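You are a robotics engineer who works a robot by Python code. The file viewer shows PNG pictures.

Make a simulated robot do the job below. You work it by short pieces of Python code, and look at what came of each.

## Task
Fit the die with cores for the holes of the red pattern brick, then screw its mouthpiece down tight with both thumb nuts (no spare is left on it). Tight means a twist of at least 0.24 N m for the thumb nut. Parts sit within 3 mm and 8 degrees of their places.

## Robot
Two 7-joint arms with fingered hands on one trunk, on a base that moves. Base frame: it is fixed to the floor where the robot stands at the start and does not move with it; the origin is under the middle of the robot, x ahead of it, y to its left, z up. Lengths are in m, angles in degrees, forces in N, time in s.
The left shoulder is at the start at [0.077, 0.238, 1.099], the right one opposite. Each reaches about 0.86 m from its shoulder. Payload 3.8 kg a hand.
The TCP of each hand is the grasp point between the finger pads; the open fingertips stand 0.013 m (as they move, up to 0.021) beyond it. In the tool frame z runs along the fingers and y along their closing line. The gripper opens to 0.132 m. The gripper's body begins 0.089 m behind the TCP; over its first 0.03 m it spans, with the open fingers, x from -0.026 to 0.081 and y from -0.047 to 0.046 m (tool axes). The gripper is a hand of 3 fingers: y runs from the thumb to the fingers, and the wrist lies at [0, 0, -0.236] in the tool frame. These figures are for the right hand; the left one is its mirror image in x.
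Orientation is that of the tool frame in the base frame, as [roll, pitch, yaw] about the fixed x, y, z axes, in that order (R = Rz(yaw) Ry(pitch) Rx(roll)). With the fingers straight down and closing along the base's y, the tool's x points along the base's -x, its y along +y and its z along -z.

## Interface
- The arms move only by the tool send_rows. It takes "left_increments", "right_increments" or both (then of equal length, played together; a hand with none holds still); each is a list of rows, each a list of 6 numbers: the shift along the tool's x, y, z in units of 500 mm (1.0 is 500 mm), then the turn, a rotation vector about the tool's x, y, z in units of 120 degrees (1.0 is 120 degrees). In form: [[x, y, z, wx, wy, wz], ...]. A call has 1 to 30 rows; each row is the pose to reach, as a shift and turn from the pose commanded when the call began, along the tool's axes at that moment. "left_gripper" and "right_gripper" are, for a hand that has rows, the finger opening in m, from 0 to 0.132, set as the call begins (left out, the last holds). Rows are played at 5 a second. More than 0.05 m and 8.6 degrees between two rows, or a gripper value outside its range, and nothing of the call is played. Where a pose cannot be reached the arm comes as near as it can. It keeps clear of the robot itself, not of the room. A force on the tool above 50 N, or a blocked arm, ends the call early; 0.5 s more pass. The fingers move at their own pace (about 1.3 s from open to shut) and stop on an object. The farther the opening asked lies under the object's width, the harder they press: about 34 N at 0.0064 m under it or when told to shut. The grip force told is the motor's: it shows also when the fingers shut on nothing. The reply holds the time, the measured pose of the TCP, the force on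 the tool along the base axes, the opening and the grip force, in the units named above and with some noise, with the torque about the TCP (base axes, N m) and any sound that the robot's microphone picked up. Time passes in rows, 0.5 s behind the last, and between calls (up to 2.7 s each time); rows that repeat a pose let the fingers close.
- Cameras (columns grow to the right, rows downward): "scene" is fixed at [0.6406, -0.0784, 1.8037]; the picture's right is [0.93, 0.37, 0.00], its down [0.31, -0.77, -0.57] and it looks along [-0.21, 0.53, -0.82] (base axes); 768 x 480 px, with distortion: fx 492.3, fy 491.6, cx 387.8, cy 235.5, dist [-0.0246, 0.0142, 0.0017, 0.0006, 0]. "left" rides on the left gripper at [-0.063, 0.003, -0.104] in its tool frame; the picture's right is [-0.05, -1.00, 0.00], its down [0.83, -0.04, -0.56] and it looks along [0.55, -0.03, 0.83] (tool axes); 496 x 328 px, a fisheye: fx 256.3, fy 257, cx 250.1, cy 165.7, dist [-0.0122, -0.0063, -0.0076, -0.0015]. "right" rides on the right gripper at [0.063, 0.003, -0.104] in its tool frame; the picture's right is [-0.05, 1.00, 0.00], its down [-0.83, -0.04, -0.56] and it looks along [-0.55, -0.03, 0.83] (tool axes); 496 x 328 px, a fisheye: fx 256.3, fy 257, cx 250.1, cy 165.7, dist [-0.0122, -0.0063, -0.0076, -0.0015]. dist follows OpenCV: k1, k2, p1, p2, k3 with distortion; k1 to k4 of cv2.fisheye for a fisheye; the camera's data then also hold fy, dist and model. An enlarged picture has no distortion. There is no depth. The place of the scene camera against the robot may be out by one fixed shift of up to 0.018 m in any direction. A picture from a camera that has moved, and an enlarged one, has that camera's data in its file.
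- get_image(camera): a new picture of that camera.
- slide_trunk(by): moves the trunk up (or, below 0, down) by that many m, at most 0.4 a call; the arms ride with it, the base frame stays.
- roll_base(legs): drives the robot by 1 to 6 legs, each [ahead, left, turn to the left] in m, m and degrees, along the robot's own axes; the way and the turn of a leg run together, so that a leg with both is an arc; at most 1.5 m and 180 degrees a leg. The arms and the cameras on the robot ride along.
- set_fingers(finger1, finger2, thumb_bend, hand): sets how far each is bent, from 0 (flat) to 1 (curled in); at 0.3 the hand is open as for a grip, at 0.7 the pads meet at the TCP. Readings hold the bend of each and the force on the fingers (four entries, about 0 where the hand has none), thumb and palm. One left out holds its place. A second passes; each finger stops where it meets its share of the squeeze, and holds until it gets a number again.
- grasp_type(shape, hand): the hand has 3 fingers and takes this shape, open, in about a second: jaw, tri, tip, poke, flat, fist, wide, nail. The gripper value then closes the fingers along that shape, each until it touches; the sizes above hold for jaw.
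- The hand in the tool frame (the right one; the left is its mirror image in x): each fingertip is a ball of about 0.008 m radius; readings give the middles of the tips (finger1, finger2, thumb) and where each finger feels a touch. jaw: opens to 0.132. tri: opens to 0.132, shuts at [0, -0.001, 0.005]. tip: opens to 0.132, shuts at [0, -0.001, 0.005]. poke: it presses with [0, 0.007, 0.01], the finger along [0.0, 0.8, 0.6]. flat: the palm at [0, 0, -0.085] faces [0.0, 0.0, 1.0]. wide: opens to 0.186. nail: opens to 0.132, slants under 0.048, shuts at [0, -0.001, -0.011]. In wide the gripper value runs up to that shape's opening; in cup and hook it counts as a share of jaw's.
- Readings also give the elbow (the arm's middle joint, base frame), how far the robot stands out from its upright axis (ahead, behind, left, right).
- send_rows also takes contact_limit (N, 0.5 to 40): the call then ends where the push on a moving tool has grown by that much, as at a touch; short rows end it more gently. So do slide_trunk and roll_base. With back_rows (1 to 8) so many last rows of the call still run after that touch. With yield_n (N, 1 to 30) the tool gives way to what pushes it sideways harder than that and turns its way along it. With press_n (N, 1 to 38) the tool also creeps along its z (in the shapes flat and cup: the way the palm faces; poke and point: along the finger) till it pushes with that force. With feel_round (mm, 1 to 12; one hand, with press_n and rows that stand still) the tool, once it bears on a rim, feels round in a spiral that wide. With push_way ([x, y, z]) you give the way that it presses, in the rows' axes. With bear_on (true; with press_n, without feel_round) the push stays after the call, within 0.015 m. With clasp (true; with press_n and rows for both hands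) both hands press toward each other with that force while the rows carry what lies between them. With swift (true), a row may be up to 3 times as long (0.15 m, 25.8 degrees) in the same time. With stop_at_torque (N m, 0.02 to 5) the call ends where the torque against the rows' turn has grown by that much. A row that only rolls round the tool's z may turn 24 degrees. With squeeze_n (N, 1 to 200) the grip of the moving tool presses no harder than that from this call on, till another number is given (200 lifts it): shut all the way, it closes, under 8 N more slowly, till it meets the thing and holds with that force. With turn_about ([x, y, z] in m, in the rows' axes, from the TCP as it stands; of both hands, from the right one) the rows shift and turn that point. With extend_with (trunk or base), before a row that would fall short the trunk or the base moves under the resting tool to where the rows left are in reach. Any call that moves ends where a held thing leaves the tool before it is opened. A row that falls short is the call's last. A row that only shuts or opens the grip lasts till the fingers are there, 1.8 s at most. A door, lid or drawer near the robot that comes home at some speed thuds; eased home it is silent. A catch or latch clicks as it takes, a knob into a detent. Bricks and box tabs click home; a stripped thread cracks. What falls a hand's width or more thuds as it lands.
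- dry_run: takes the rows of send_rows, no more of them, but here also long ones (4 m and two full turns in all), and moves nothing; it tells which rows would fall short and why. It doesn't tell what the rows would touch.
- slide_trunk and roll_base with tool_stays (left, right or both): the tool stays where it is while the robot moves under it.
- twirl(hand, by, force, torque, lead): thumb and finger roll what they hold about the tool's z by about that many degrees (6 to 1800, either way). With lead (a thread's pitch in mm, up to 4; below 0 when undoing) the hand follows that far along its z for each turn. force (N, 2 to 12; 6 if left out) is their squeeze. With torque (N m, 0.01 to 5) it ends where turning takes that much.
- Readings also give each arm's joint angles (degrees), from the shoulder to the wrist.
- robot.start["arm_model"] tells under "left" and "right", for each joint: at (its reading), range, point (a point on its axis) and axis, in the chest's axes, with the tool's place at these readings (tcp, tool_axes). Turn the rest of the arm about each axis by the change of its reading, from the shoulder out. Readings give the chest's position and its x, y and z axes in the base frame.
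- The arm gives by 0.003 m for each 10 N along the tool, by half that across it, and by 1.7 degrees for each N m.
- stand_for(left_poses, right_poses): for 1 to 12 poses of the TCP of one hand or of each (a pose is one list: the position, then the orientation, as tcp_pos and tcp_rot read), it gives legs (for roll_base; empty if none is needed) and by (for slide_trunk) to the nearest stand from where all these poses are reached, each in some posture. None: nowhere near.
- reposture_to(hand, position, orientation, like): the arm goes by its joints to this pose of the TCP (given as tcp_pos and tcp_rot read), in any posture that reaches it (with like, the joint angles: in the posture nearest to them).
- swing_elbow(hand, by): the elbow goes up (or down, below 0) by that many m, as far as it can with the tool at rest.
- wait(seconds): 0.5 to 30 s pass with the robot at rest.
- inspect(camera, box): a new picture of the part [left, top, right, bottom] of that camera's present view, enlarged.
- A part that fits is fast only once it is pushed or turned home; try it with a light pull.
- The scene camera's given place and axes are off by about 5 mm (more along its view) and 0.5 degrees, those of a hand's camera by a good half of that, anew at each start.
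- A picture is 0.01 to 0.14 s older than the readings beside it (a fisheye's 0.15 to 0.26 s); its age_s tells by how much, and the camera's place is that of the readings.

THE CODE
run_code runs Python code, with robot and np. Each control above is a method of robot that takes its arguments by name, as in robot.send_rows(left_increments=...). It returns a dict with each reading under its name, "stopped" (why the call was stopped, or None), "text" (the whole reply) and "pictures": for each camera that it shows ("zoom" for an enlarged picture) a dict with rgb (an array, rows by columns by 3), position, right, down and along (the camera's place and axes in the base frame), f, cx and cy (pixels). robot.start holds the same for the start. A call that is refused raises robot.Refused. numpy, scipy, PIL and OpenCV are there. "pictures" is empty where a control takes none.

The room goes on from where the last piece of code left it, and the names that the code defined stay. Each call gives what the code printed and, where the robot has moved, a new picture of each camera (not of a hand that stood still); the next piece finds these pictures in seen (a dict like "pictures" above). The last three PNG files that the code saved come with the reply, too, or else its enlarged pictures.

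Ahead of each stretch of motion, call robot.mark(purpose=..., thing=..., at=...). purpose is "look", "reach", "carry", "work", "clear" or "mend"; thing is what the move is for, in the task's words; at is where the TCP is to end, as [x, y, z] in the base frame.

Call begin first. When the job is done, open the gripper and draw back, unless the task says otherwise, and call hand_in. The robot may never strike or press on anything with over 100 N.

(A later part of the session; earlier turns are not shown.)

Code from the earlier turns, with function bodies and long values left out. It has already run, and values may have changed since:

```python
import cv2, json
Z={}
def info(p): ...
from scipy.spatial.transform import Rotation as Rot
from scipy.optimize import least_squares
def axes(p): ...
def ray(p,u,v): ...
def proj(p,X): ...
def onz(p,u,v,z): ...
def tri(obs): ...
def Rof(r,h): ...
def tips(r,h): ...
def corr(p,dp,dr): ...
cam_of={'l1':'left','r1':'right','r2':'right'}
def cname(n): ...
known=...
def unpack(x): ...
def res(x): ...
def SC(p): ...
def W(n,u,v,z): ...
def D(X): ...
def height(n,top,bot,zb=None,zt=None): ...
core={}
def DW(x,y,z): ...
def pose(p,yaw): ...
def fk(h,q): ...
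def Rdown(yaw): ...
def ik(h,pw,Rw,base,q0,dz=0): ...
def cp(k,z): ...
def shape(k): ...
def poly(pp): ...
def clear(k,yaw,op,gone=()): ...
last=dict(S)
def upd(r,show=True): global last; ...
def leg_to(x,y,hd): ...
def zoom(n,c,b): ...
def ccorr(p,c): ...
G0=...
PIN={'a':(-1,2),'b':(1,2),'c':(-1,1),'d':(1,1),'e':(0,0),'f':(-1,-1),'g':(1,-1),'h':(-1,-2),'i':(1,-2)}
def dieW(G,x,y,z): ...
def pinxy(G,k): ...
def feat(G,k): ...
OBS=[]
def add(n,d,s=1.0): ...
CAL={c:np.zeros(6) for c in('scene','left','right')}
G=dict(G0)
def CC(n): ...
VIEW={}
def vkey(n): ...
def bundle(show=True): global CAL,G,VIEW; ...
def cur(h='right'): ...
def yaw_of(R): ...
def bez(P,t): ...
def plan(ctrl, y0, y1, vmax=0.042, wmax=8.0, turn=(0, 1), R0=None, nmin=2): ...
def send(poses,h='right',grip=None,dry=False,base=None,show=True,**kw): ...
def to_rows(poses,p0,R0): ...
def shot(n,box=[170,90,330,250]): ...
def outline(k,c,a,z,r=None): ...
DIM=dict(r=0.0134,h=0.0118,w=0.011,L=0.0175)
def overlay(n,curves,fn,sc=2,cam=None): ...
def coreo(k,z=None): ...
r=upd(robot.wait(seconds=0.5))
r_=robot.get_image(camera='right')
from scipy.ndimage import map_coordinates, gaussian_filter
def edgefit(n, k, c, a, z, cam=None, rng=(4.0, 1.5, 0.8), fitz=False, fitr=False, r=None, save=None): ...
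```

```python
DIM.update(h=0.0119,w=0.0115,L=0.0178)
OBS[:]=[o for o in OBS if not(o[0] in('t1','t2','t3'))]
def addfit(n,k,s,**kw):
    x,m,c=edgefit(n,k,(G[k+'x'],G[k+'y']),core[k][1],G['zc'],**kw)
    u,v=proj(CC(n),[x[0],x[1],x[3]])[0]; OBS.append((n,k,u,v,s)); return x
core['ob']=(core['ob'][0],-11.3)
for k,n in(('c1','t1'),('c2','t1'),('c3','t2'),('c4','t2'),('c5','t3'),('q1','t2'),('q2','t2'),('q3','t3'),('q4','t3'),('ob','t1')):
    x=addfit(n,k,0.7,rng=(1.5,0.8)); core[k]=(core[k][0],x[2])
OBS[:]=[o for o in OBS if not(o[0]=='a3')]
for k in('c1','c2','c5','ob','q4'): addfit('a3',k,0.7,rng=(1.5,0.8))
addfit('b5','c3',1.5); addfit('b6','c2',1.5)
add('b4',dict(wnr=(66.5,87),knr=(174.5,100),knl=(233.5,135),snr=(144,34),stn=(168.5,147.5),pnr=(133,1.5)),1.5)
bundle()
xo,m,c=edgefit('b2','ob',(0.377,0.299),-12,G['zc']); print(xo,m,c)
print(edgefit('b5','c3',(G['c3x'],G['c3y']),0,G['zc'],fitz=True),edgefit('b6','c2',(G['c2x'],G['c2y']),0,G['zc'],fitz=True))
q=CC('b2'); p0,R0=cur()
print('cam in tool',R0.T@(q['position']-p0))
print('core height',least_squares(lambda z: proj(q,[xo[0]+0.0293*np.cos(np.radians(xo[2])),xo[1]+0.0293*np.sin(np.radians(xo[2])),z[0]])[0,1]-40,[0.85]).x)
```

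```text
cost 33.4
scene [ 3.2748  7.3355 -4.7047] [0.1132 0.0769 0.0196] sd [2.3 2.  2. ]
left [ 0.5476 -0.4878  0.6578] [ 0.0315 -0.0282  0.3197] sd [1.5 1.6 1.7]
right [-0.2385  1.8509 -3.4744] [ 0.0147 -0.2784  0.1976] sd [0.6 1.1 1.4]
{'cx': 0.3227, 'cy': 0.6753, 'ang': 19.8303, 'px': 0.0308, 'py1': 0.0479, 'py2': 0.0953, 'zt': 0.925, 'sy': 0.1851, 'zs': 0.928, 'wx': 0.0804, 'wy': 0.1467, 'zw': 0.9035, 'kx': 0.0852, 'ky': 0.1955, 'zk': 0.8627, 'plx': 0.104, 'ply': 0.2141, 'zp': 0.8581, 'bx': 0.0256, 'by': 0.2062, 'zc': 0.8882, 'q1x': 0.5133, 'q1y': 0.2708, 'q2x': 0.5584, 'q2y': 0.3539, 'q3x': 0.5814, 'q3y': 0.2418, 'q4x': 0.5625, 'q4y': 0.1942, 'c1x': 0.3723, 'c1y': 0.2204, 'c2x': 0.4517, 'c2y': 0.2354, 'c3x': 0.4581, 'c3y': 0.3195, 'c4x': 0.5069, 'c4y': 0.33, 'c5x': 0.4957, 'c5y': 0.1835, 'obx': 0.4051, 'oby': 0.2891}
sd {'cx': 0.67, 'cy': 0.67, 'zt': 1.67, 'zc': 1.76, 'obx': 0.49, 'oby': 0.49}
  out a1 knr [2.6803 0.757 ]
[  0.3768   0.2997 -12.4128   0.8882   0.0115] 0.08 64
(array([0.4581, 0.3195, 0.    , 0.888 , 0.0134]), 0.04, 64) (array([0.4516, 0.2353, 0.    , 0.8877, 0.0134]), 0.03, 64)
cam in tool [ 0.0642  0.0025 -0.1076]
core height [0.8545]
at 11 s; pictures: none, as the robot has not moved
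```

```python
q=CC('bf'); p0,R0=cur()
def toolx(q,u,v,x,st=None):
    st=st or last; p0=np.array(st['right_tcp_pos']); R0=Rof(st,'right')
    o,d=ray(q,u,v); o=R0.T@(o-p0); d=R0.T@d; return o+d*(x-o[0])/d[0]
print('f1 dip',toolx(q,1068/3,372/3,0.0225),'pip',toolx(q,1225/3,488/3,0.024),'thumb ip',toolx(q,490/3,470/3,0.0105),toolx(q,315/3,598/3,0.012))
def plan(ctrl,y0,y1,vmax=0.042,wmax=8.0,turn=(0,1),nmin=3,acc=2.0,dec=3.5):
    t=np.linspace(0,1,400); Pp=bez(ctrl,t); s=np.r_[0,np.cumsum(np.linalg.norm(np.diff(Pp,axis=0),axis=1))]
    u=s/s[-1] if s[-1]>1e-6 else t
    w=np.clip((u-turn[0])/(turn[1]-turn[0]),0,1); Y=y0+(y1-y0)*w
    c=np.r_[0,np.cumsum(np.maximum(np.diff(s)/vmax,np.abs(np.diff(Y))/wmax)+1e-9)]
    n=nmin
    while True:
        k=np.arange(n)+0.5; v=np.minimum(1,np.minimum(k/acc,np.sin(np.pi/2*np.minimum(1,(n-k)/dec))**2)); 
        if v.sum()>=c[-1]: break
        n+=1
    cs=np.cumsum(v)/v.sum()*c[-1]
    return [(np.array([np.interp(x,c,Pp[:,i]) for i in range(3)]),Rdown(np.interp(x,c,Y))) for x in cs]
tg=np.array([xo[0],xo[1],0.882])+Rdown(xo[2])@np.array([0,0.0006,0])
ps=plan([p0,[tg[0],tg[1],p0[2]-0.005],tg+[0,0,0.02],tg],yaw_of(R0),xo[2],vmax=0.02)
print(len(ps),tg)
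robot.mark(purpose='reach',thing='oblong core',at=[float(x) for x in tg])
r=send(ps)
zoom('b7','right',[170,100,330,260])
x,m,c=edgefit('b7','ob',xo[:2],xo[2],G['zc'],save='o1.png'); print(x,m,c); p0,R0=cur(); print(R0.T@(np.array([x[0],x[1],x[3]])-p0))
```

```text
f1 dip [ 0.0225  0.0423 -0.0188] pip [ 0.024   0.0492 -0.0499] thumb ip [ 0.0105 -0.0386 -0.017 ] [ 0.012  -0.0533 -0.0468]
6 [0.3767 0.2991 0.882 ]
t 12.8 stop: None | tcp [0.3761, 0.2991, 0.8839] [179.7, -0.1, -12.4] F [-0.6, -0.3, -0.5] T [-0.03, -0.02, 0.0] w 0.0446 g 0.0
[  0.3775   0.2985 -13.0414   0.8882   0.0115] 0.32 61
[ 0.0015  0.0003 -0.0042]
at 13 s; pictures: scene, right, o1.png
```

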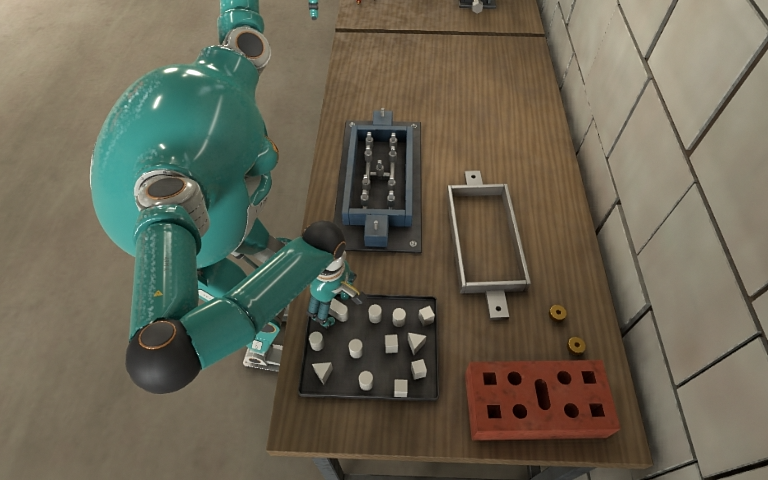

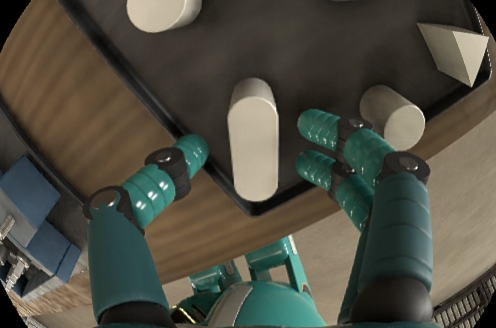

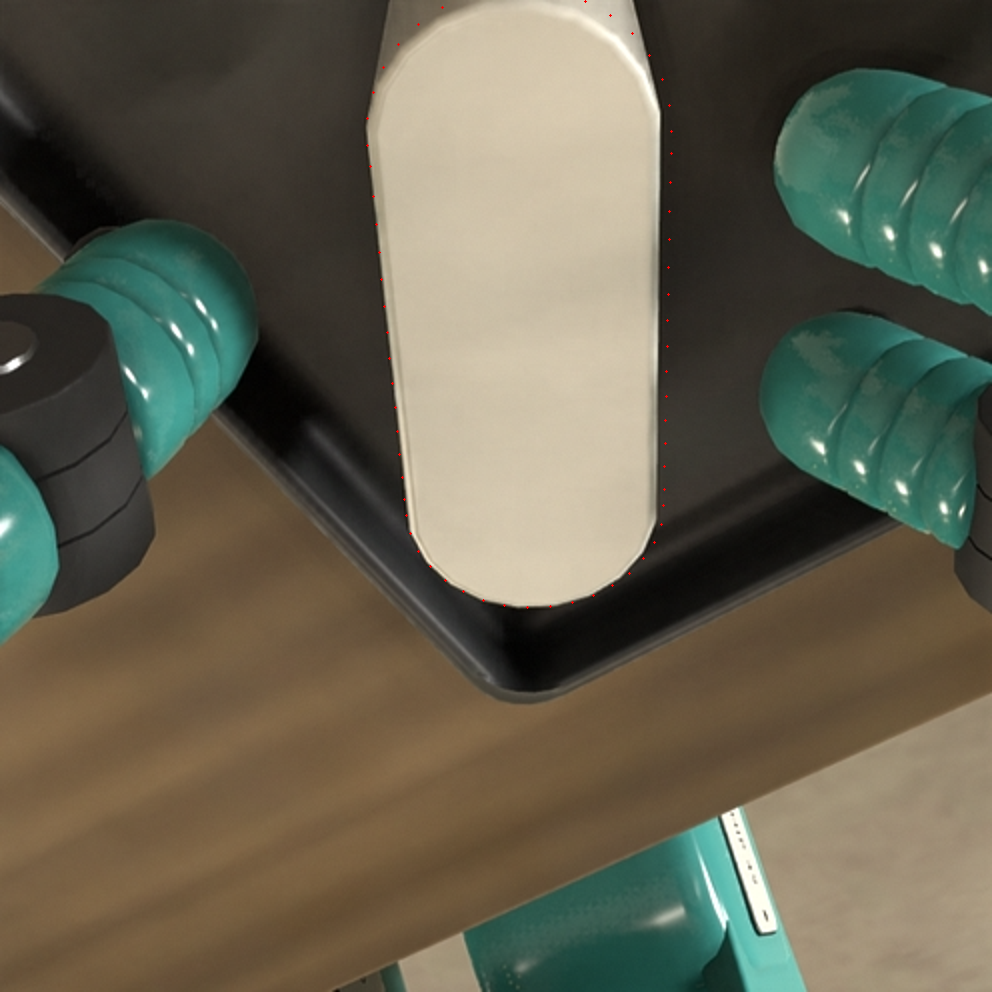

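```python
CMD=ps[-1]
def go(poses,grip=None,settle=0,**kw):
    global CMD
    poses=list(poses)+[poses[-1]]*settle
    r=send(poses,grip=grip,base=CMD,**kw)
    CMD=poses[-1] if not r['stopped'] and not kw.get('press_n') else cur()
    return r
def grip(w,**kw):
    r=upd(robot.send_rows(right_increments=[[0]*6],right_gripper=w,**kw))
    print('  tips',r['right_fingertips'],'ff',r['right_finger forces'],[ (k,r[k]) for k in r if 'touch' in k or 'sound' in k]); return r
r=grip(0.0,squeeze_n=20)
print(r['text'])
zoom('b8','right',[170,70,330,230])
p0,R0=cur()
x,m,c=edgefit('b8','ob',xo[:2],xo[2],G['zc'],fitz=True,save='o1.png'); print(x,m,c); print(R0.T@(np.array([x[0],x[1],x[3]])-p0))
```

```text
t 14.7 stop: None | tcp [0.3761, 0.299, 0.8837] [179.7, -0.1, -12.4] F [0.1, -0.4, -1.1] T [-0.01, 0.05, -0.02] w 0.0208 g 19.9
  tips [[0.0119, 0.0177, 0.005], [-0.0123, 0.0181, 0.0042], [0.0004, -0.0162, 0.003]] ff [8.2, 8.1, 0.1, 0.1, 16.1, 0.1] [('right_touch', [[0.0123, 0.0118, 0.0057], [-0.0115, 0.0124, 0.0047], [-0.0006, -0.0094, 0.0039]])]
clock: 14.7
left_tcp_pos: [0.0859, 0.8872, 1.182]
left_tcp_rot: [-179.8, 0.0, -163.7]
left_wrist_force: [0.8, 0.0, -0.3]
left_mean force: [-0.13, 0.1, -0.25]
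left_ft_torque: [0.05, 0.01, -0.01]
left_width: 0.132
left_grasp_force: 0.0
left_shape: jaw
left_bend: [0.3, 0.3, 0.3]
left_finger forces: [0.1, 0.1, 0.0, 0.0, 0.0, 0.1]
left_fingertips: [[-0.0126, 0.0742, 0.005], [0.0115, 0.0745, 0.0043], [-0.0005, -0.0745, 0.0044]]
left_joint angles: [79.7, 130.6, -11.3, 115.2, -37.3, 115.3, -52.8]
left_elbow: [-0.1644, 0.9644, 1.2686]
right_tcp_pos: [0.3761, 0.299, 0.8837]
right_tcp_rot: [179.7, -0.1, -12.4]
right_wrist_force: [0.1, -0.4, -1.1]
right_mean force: [0.0, -0.07, -0.05]
right_ft_torque: [-0.01, 0.05, -0.02]
right_width: 0.0208
right_grasp_force: 19.9
right_shape: jaw
right_bend: [0.64, 0.64, 0.64]
right_finger forces: [8.2, 8.1, 0.1, 0.1, 16.1, 0.1]
right_fingertips: [[0.0119, 0.0177, 0.005], [-0.0123, 0.0181, 0.0042], [0.0004, -0.0162, 0.003]]
right_touch: [[0.0123, 0.0118, 0.0057], [-0.0115, 0.0124, 0.0047], [-0.0006, -0.0094, 0.0039]]
right_joint angles: [115.1, 97.3, -93.0, 137.4, -83.5, 75.3, 1.8]
right_elbow: [0.2939, 0.0261, 1.1926]
right joints allow a turn about the tool's z of: [170.0, -170.0]
trunk travel left (down, up): [-0.4, 0.082]
robot x, y, heading: [-0.045, 0.4651, 16.5]
stands out: [0.437, 0.28, 0.588, 0.596]
chest position: [-0.0139, 0.479, 1.1012]
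chest axes: [[0.8777, 0.2565, -0.4048], [-0.2805, 0.9599, 0.0], [0.3886, 0.1135, 0.9144]]
[  0.3761   0.2986 -12.677    0.8895   0.0115] 0.09 50
[ 0.0001  0.0004 -0.0058]
at 15 s; pictures: scene, right, o1.png
```

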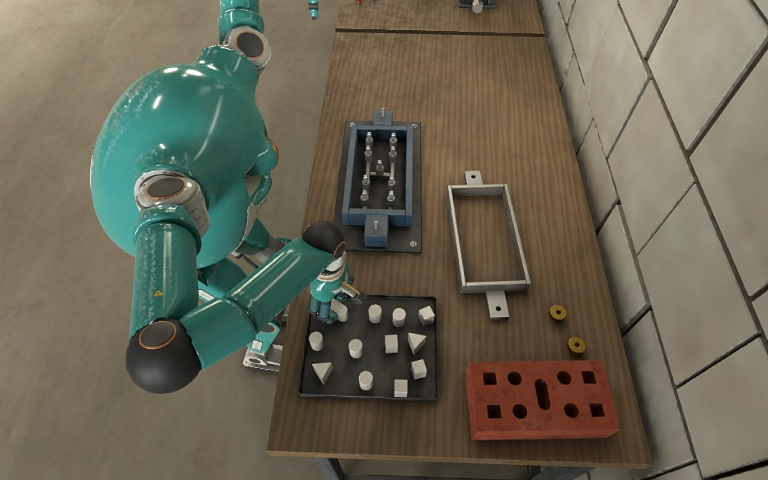

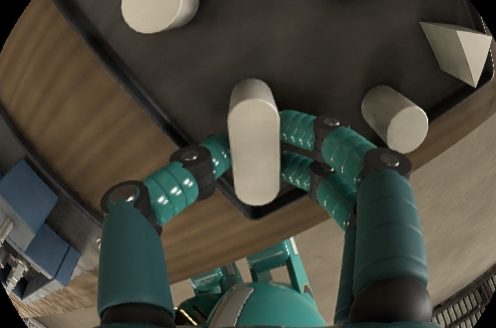

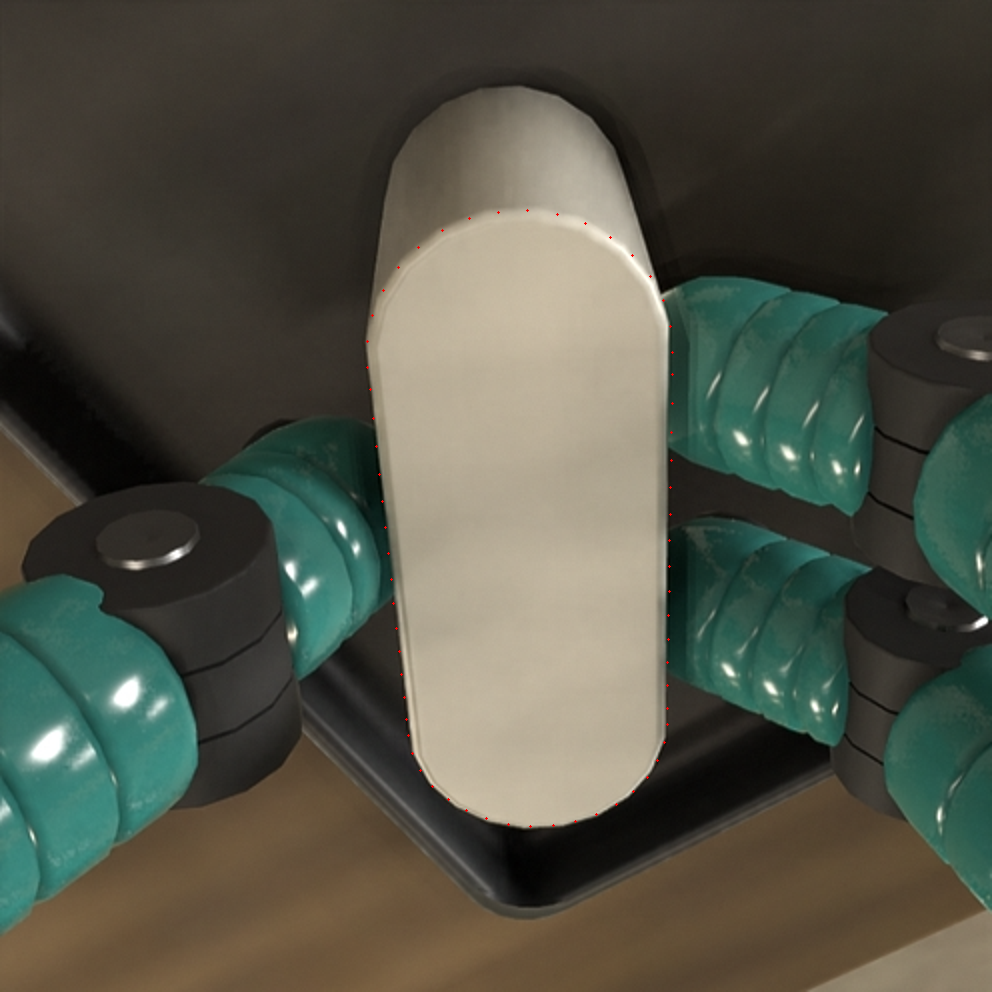

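```python
def inhand(x):
    p0,R0=cur(); return R0.T@(np.array([x[0],x[1],x[3]])-p0), x[2]-yaw_of(R0)
off,dy=inhand(x); print(off,dy)
HC=0.034
def carry(pin,yaw,off,gap=0.012,zt=None):
    p0,R0=CMD; P_=feat(G,pin); R=Rdown(yaw)
    tg=np.array([P_[0],P_[1],P_[2]+gap+HC])-R@off
    y0=yaw_of(R0)
    return plan([p0,p0+[0,0,0.13],[p0[0],p0[1],1.02],[tg[0],tg[1],1.02],tg+[0,0,0.04],tg],y0,yaw,turn=(0.15,0.85)),tg
ps,tg=carry('e',G['ang']-dy,off)
print(len(ps),tg); print(np.array([D(p) for p,R in ps]).round(0))
robot.mark(purpose='carry',thing='oblong core',at=[float(tg[0]),float(tg[1]),float(tg[2]-0.033)])
r=go(ps,settle=1)
zoom('e1','right',[170,70,330,230]); zoom('e2','right',[70,40,220,190]); zoom('e3','right',[280,30,430,180])
diepts=lambda:[np.array([feat(G,k)]) for k in list(PIN)+['stn','stf','snl','snr','sfl','sfr','knl','knr','kfl','kfr','wnl','wnr','wfl','wfr']]
for i,n in enumerate(('e1','e2','e3')): overlay(n,diepts(),f'o{i}.png')
```

```text
[ 0.0001  0.0004 -0.0058] -0.2769868594890408
15 [0.3225 0.6757 0.9652]
[[ -76. -373.  892.]
 [ -76. -372.  921.]
 [ -74. -361.  959.]
 [ -68. -333.  985.]
 [ -61. -297.  998.]
 [ -53. -259. 1005.]
 [ -45. -220. 1009.]
 [ -37. -182. 1011.]
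 [ -29. -144. 1011.]
 [ -21. -105. 1009.]
 [ -13.  -67. 1006.]
 [  -5.  -29.  998.]
 [   1.   -3.  982.]
 [   1.   -0.  967.]
 [   1.   -0.  965.]]
t 18.4 stop: None | tcp [0.3229, 0.6763, 0.9662] [179.7, 0.2, 20.0] F [0.7, 0.6, -1.1] T [0.0, 0.03, 0.0] w 0.0209 g 19.9
at 18 s; pictures: scene, right, o0.png, o1.png, o2.png
```

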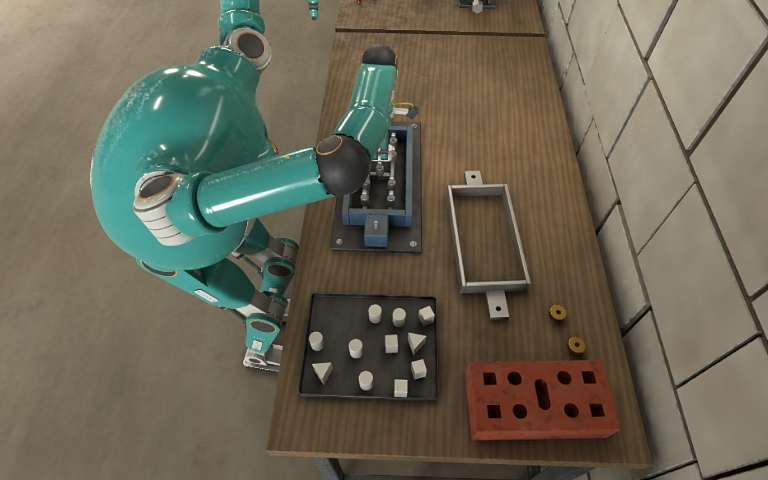

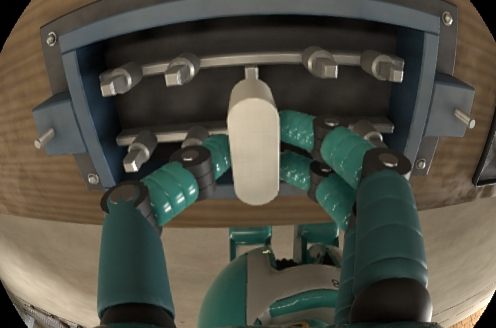

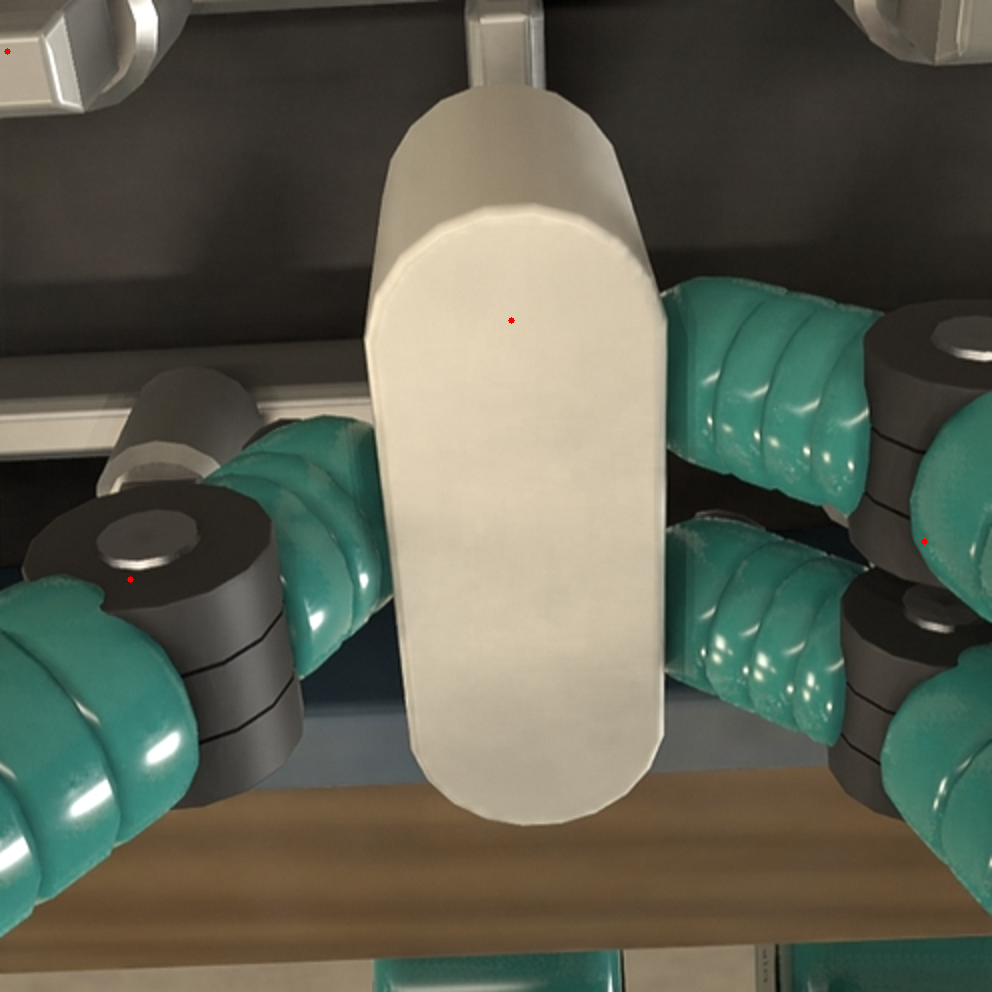

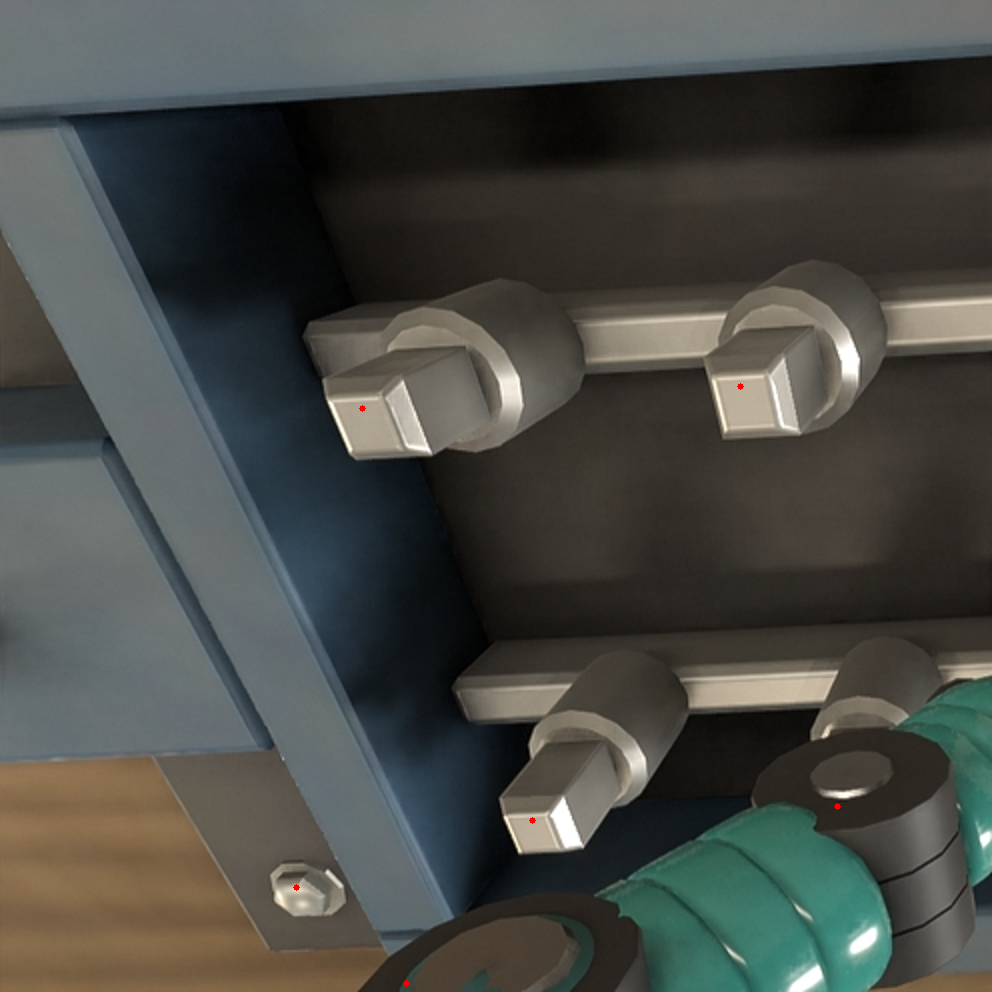

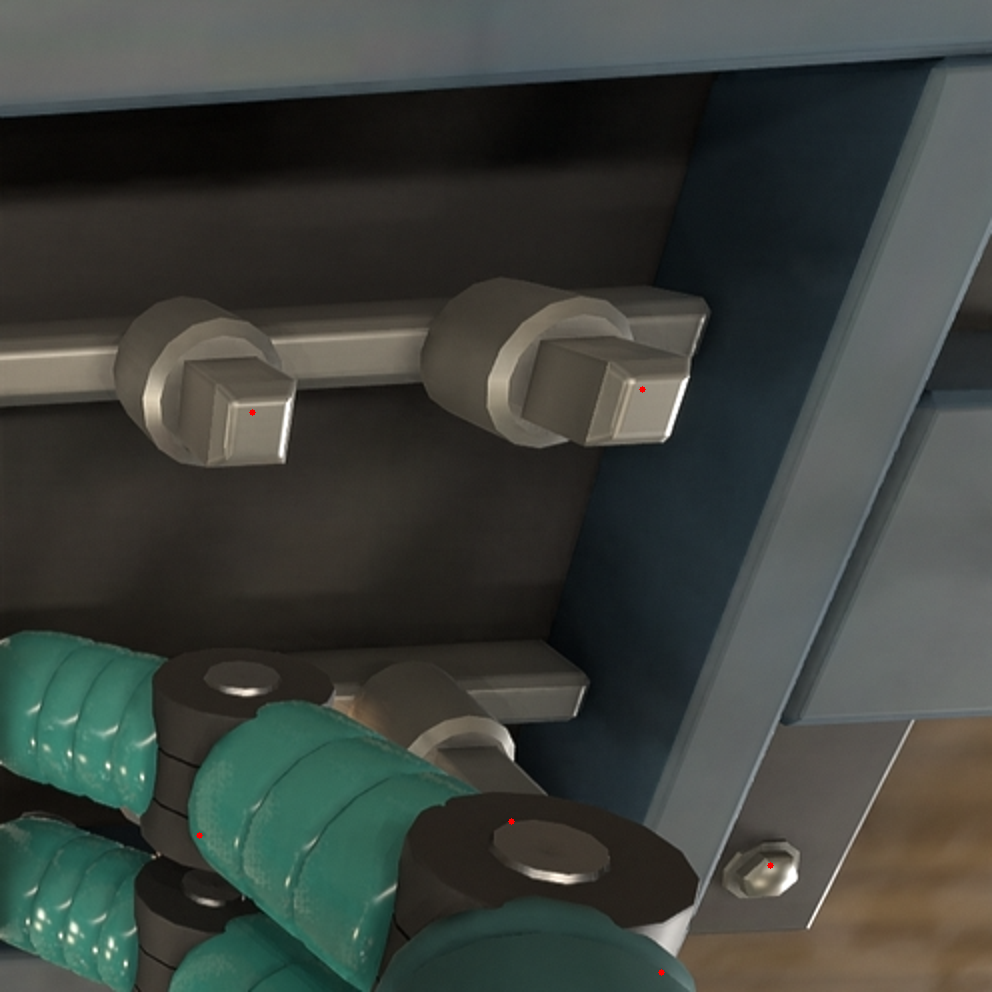

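```python
zoom('e4','right',[20,15,110,165]); zoom('e5','right',[405,0,490,145])
for i,n in enumerate(('e4','e5')): overlay(n,diepts(),f'o{i}.png')
zoom('e6','scene',[345,125,415,185]); overlay('e6',diepts(),'o2.png',sc=1)
```

```text
at 18 s; pictures: o0.png, o1.png, o2.png
```

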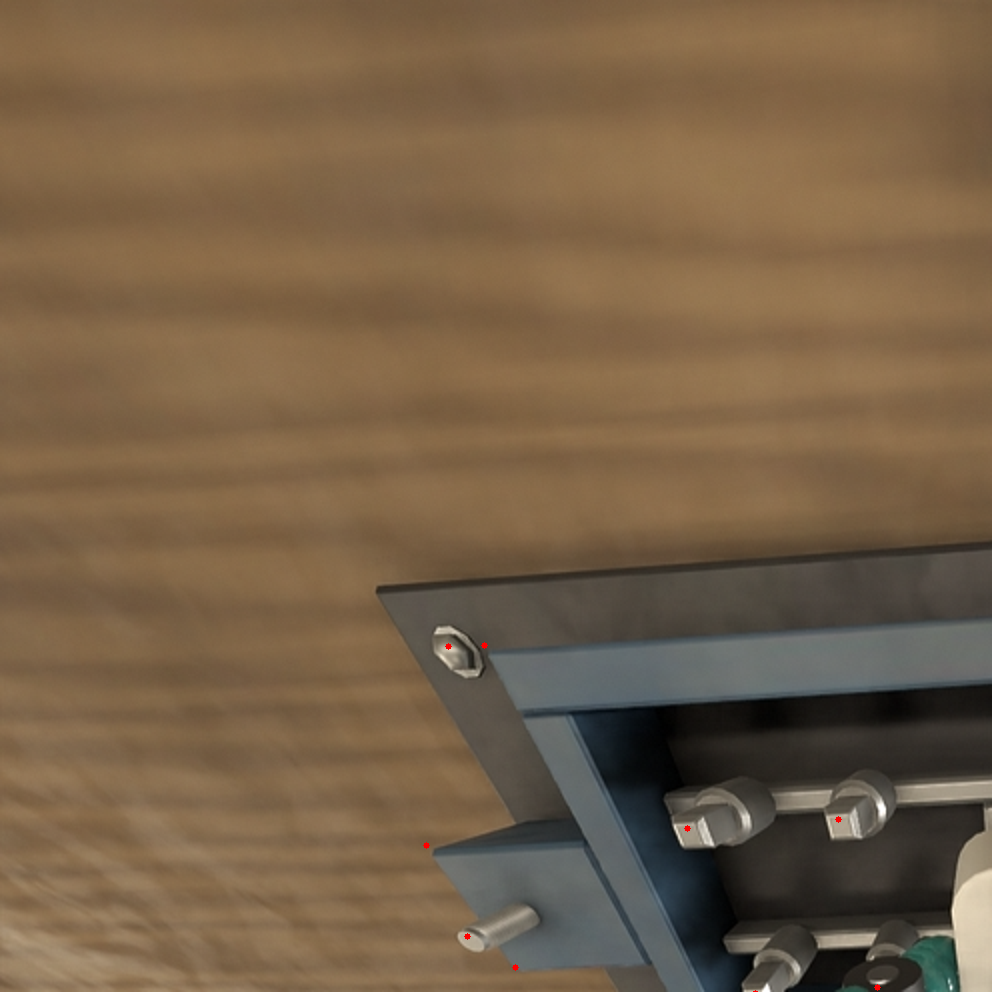

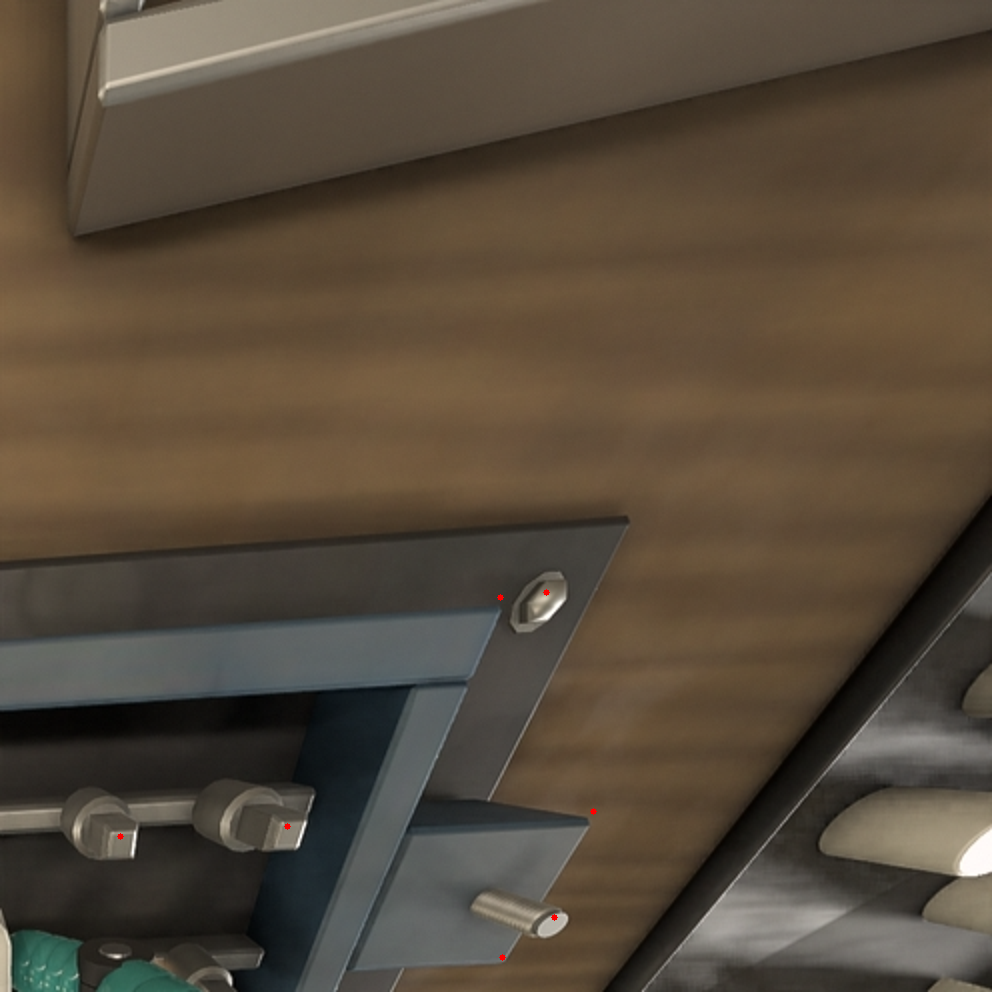

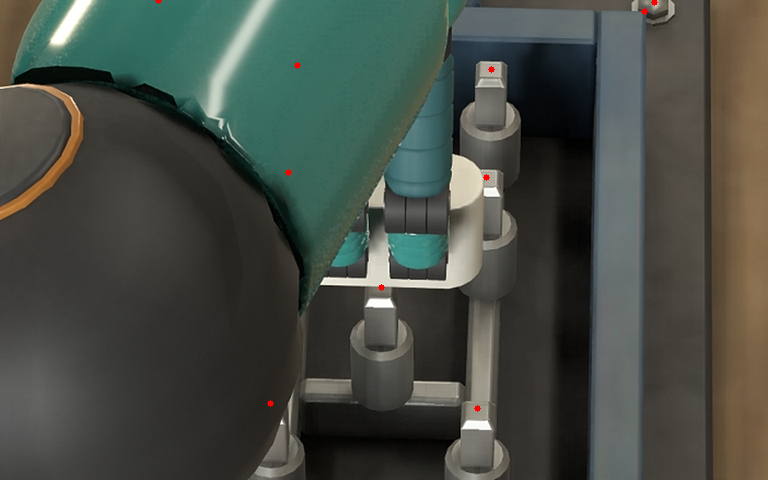

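```python
def add2(n,d,s=1.0): add(n,{k:((u-0.5)/2,(v-0.5)/2) for k,(u,v) in d.items()},s)
add2('e2',dict(b=(366,424),d=(746,404),a=(535,832),sfl=(299,890)),1.0)
add2('e3',dict(g=(257,430),i=(647,409),snl=(772,871)),1.0)
add2('e4',dict(stf=(470,940),wfr=(489,651),kfr=(431,852),pfr=(375,592),sfr=(451,652)),1.0)
add2('e5',dict(stn=(552,923),wnr=(501,606),knr=(591,820),pnr=(630,522),snr=(546,600)),1.0)
import inspect as _i
VS=[0.0008,0.10]
def bundle(show=True):
    global G,CAL,VIEW
    keys=list(G); views=sorted({vkey(o[0]) for o in OBS}-{None})
    def un(x):
        cal={c:x[6*i:6*i+6] for i,c in enumerate(('scene','left','right'))}
        g=dict(zip(keys,x[18:18+len(keys)])); vw={v:x[18+len(keys)+6*i:24+len(keys)+6*i] for i,v in enumerate(views)}
        return cal,g,vw
    byn={}
    for o in OBS: byn.setdefault(o[0],[]).append(o)
    def f(x):
        cal,g,vw=un(x); o=[]
        for n,L in byn.items():
            q=ccorr(Z[n],cal[cname(n)]+vw.get(vkey(n),0))
            uv=proj(q,[feat(g,l[1]) for l in L]); o+=list(((uv-[l[2:4] for l in L])/np.array([[l[4]] for l in L])).ravel())
        for n,u,v,X in known: o+=list((proj(ccorr(Z[n],cal['scene']),X)[0]-[u,v])/5)
        for c in cal: o+=list(cal[c][:3]/(0.010 if c=='scene' else 0.002))+list(cal[c][3:]/np.radians(0.35 if c=='scene' else 0.25))
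        for v in vw: o+=list(vw[v][:3]/VS[0])+list(vw[v][3:]/np.radians(VS[1]))
        o+=[(g[k]-G0[k])/(5 if k=='ang' else 0.03) for k in keys]
        return np.array(o)
    x0=np.r_[CAL['scene'],CAL['left'],CAL['right'],[G[k] for k in keys],np.concatenate([VIEW.get(v,np.zeros(6)) for v in views])]
    s=least_squares(f,x0,loss='soft_l1',x_scale='jac',max_nfev=30); CAL,G,VIEW=un(s.x)
    if show:
        print('cost',round(s.cost,1))
        for i,c in enumerate(CAL): print(c,CAL[c][:3]*1000,np.degrees(CAL[c][3:]))
        print({k:round(float(v),4) for k,v in G.items()})
        for v in VIEW: print(v[0],np.array(v[1]),np.round(VIEW[v][:3]*1000,2),np.round(np.degrees(VIEW[v][3:]),2))
        i=0
        for n,L in byn.items():
            for l in L:
                e=s.fun[i:i+2]*l[4]; i+=2
                if np.abs(e).max()>2.5*l[4]: print('  out',n,l[1],e)
bundle()
p0,R0=cur(); top=p0+R0@off
x,m,c=edgefit('e1','ob',top[:2],20,top[2],fitz=True,save='o1.png'); print(x,m,c,inhand(x))
q=CC('e1')
# bottom end of the core in this view
zb_=x[3]-HC; print('bottom end',onz(q,256,43,zb_)-0.0293*np.array([np.cos(np.radians(x[2])),np.sin(np.radians(x[2])),0]))
print('pin',feat(G,'e'))
```

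```text
cost 40.4
scene [ 3.8859  7.2041 -3.6685] [ 0.1393  0.0104 -0.0769]
left [ 0.6446 -0.4168  0.7838] [0.0033 0.0039 0.2039]
right [-0.687   1.5786 -3.8068] [-0.0512 -0.1908  0.1019]
{'cx': 0.3218, 'cy': 0.6749, 'ang': 19.9423, 'px': 0.0307, 'py1': 0.0478, 'py2': 0.0954, 'zt': 0.926, 'sy': 0.1849, 'zs': 0.9286, 'wx': 0.0804, 'wy': 0.1465, 'zw': 0.9043, 'kx': 0.0849, 'ky': 0.1954, 'zk': 0.8635, 'plx': 0.1036, 'ply': 0.2139, 'zp': 0.859, 'bx': 0.0253, 'by': 0.2059, 'zc': 0.8888, 'q1x': 0.5129, 'q1y': 0.2713, 'q2x': 0.5578, 'q2y': 0.3544, 'q3x': 0.581, 'q3y': 0.2425, 'q4x': 0.5622, 'q4y': 0.1949, 'c1x': 0.3722, 'c1y': 0.2206, 'c2x': 0.4514, 'c2y': 0.2358, 'c3x': 0.4577, 'c3y': 0.3198, 'c4x': 0.5064, 'c4y': 0.3304, 'c5x': 0.4955, 'c5y': 0.1841, 'obx': 0.4049, 'oby': 0.2893}
left [0.3055 0.3696 1.285 ] [ 0.1  -0.07  0.12] [0.   0.   0.03]
right [0.1852 0.5413 1.2524] [-0.11 -0.3  -0.31] [ 0.06  0.   -0.01]
right [0.2415 0.0052 1.2529] [0.21 0.4  0.07] [-0.05  0.01  0.02]
right [0.3822 0.6948 1.0696] [-0.21 -0.51 -0.15] [-0.01  0.01 -0.05]
right [0.4663 0.2746 1.0287] [0.   0.76 0.07] [-0.01 -0.05  0.06]
  out a1 knr [2.6389 0.2225]
[ 0.3232  0.6751 19.8083  0.9727  0.0115] 0.13 43 (array([-0.0002,  0.0013, -0.0065]), np.float64(-0.19169581725325813))
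bottom end [0.3228 0.6744 0.9387]
pin [0.3218 0.6749 0.926 ]
at 18 s; pictures: o1.png
```

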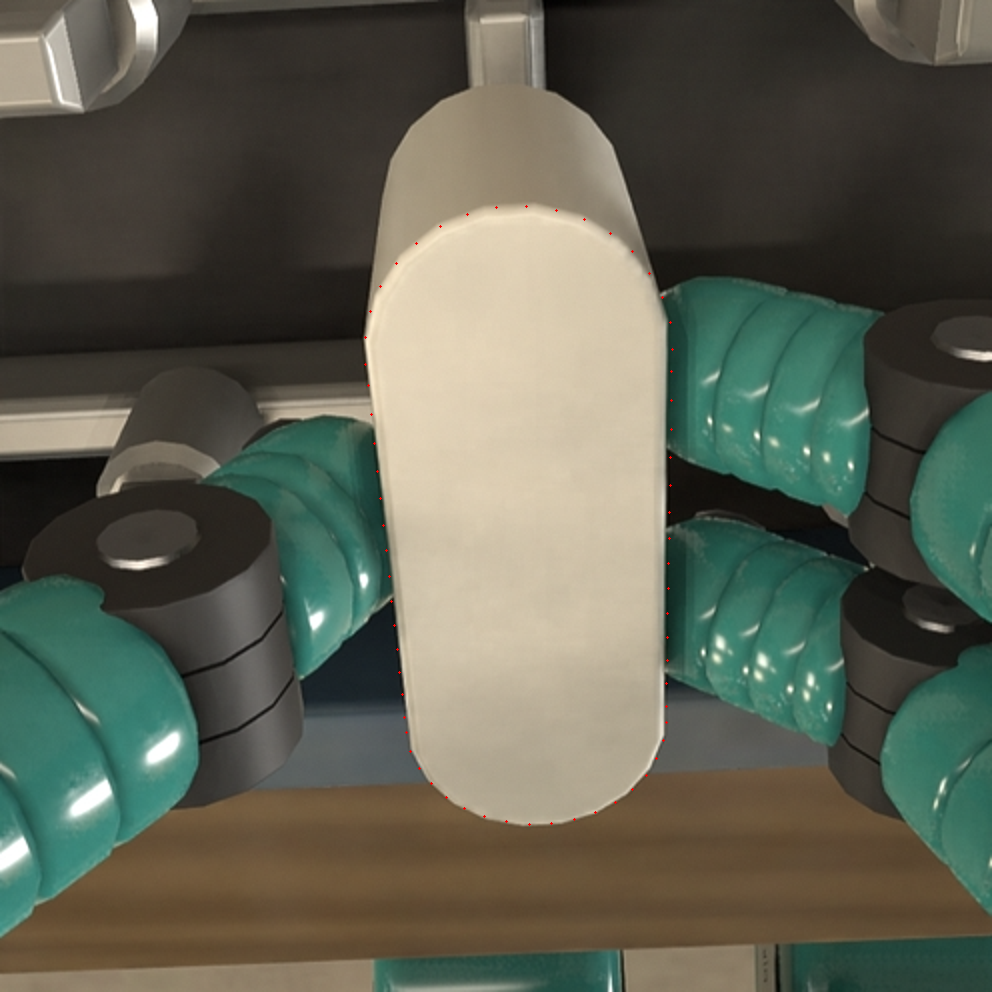

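```python
def down(shift,depth,dyaw=0,lim=6,step=0.005,**kw):
    p0,R0=CMD; R=Rot.from_euler('z',dyaw,degrees=True).as_matrix()@R0
    n=int(np.ceil(depth/step)); ps=[(p0+np.array([shift[0],shift[1],-depth*(i+1)/n]),R) for i in range(n)]
    z0=last['right_tcp_pos'][2]
    r=go(ps,contact_limit=lim,**kw)
    print('  went down',round((z0-r['right_tcp_pos'][2])*1000,1),'of',depth*1000,'ff',r['right_finger forces'],[(k,r[k]) for k in r if 'sound' in k or 'heard' in k]); return r
robot.mark(purpose='carry',thing='oblong core',at=[0.3217,0.6765,0.932])
r=down([-0.0012,0.0002],0.037)
print(r['text'][:300])
zoom('e7','right',[150,50,350,250])
```

```text
t 20.0 stop: stopped in row 6 (right hand): the force on the tool changed by as much as was asked; the commanded pose now lies on the row's line, as far along as the tool got | tcp [0.3207, 0.6754, 0.9488] [179.6, 0.1, 20.0] F [-0.2, -2.8, -2.0] T [-0.05, -0.01, -0.01] w 0.0212 g 19.2
  went down 17.4 of 37.0 ff [9.3, 9.3, 0.1, 0.0, 16.0, 0.1] []
clock: 20.0
left_tcp_pos: [0.0861, 0.887, 1.182]
left_tcp_rot: [-179.9, 0.0, -163.7]
left_wrist_force: [-0.1, -0.5, -0.5]
left_ft_torque: [-0.01, 0.01, 0.04]
left_width: 0.132
left_grasp_force: 0.1
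left_shape: jaw
left_bend: [0.3, 0.3, 0.3]
left_finger forces: [0.1, 0.0, 0.0, 0.1, 0.1, 0.0]
left_fin
at 20 s; pictures: scene, right, 064_zoom.png
```

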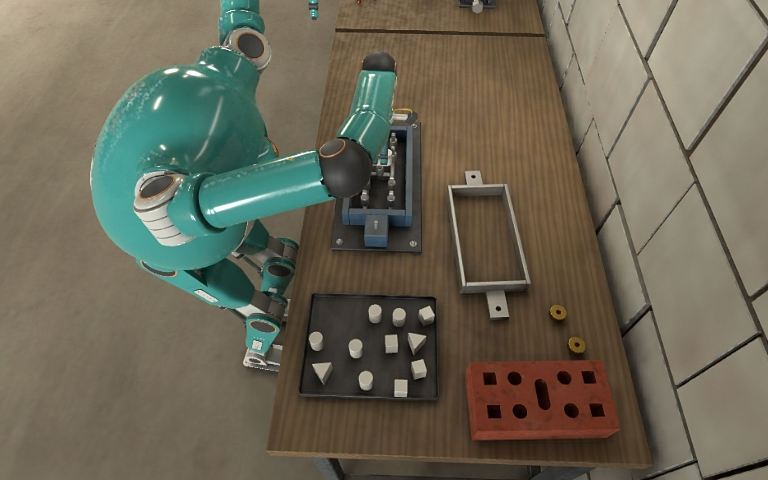

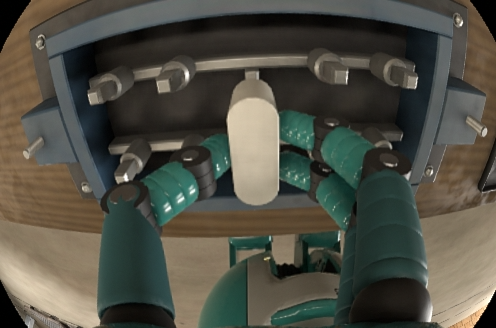

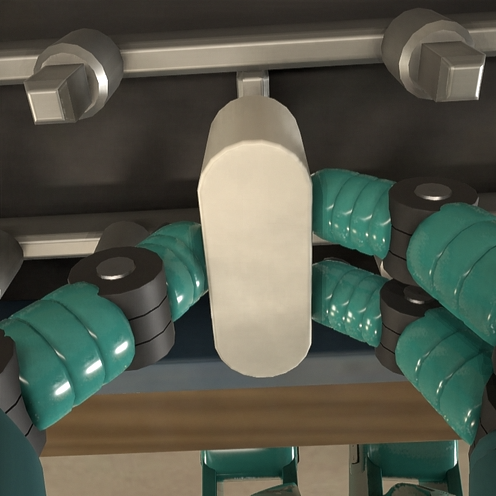

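```python
p0,R0=CMD
ps=[(p0+np.array([0,-0.0007,-0.002*min(i+1,5)]),R0) for i in range(9)]
r=go(ps,press_n=8)
print(r['text'][:200]); print(r.get('right_mean force'),r['right_finger forces'])
zoom('e7','right',[150,50,350,250]); zoom('e6','scene',[345,125,415,185])
```

```text
t 22.0 stop: None | tcp [0.321, 0.6762, 0.9332] [179.8, 0.1, 19.9] F [-0.2, -1.6, 5.5] T [-0.07, -0.03, 0.01] w 0.0214 g 20.1
clock: 22.0
left_tcp_pos: [0.085, 0.8868, 1.1826]
left_tcp_rot: [-179.9, 0.0, -163.7]
left_wrist_force: [0.1, 0.3, 0.8]
left_mean force: [-0.25, 0.08, 0.22]
left_ft_torque: [-0.01, 0.02, 0.0]
left_wid
[0.6, -1.74, 6.39] [10.0, 9.8, 0.1, 0.0, 17.7, 0.0]
at 22 s; pictures: scene, right, 067_zoom.png, 068_zoom.png
```

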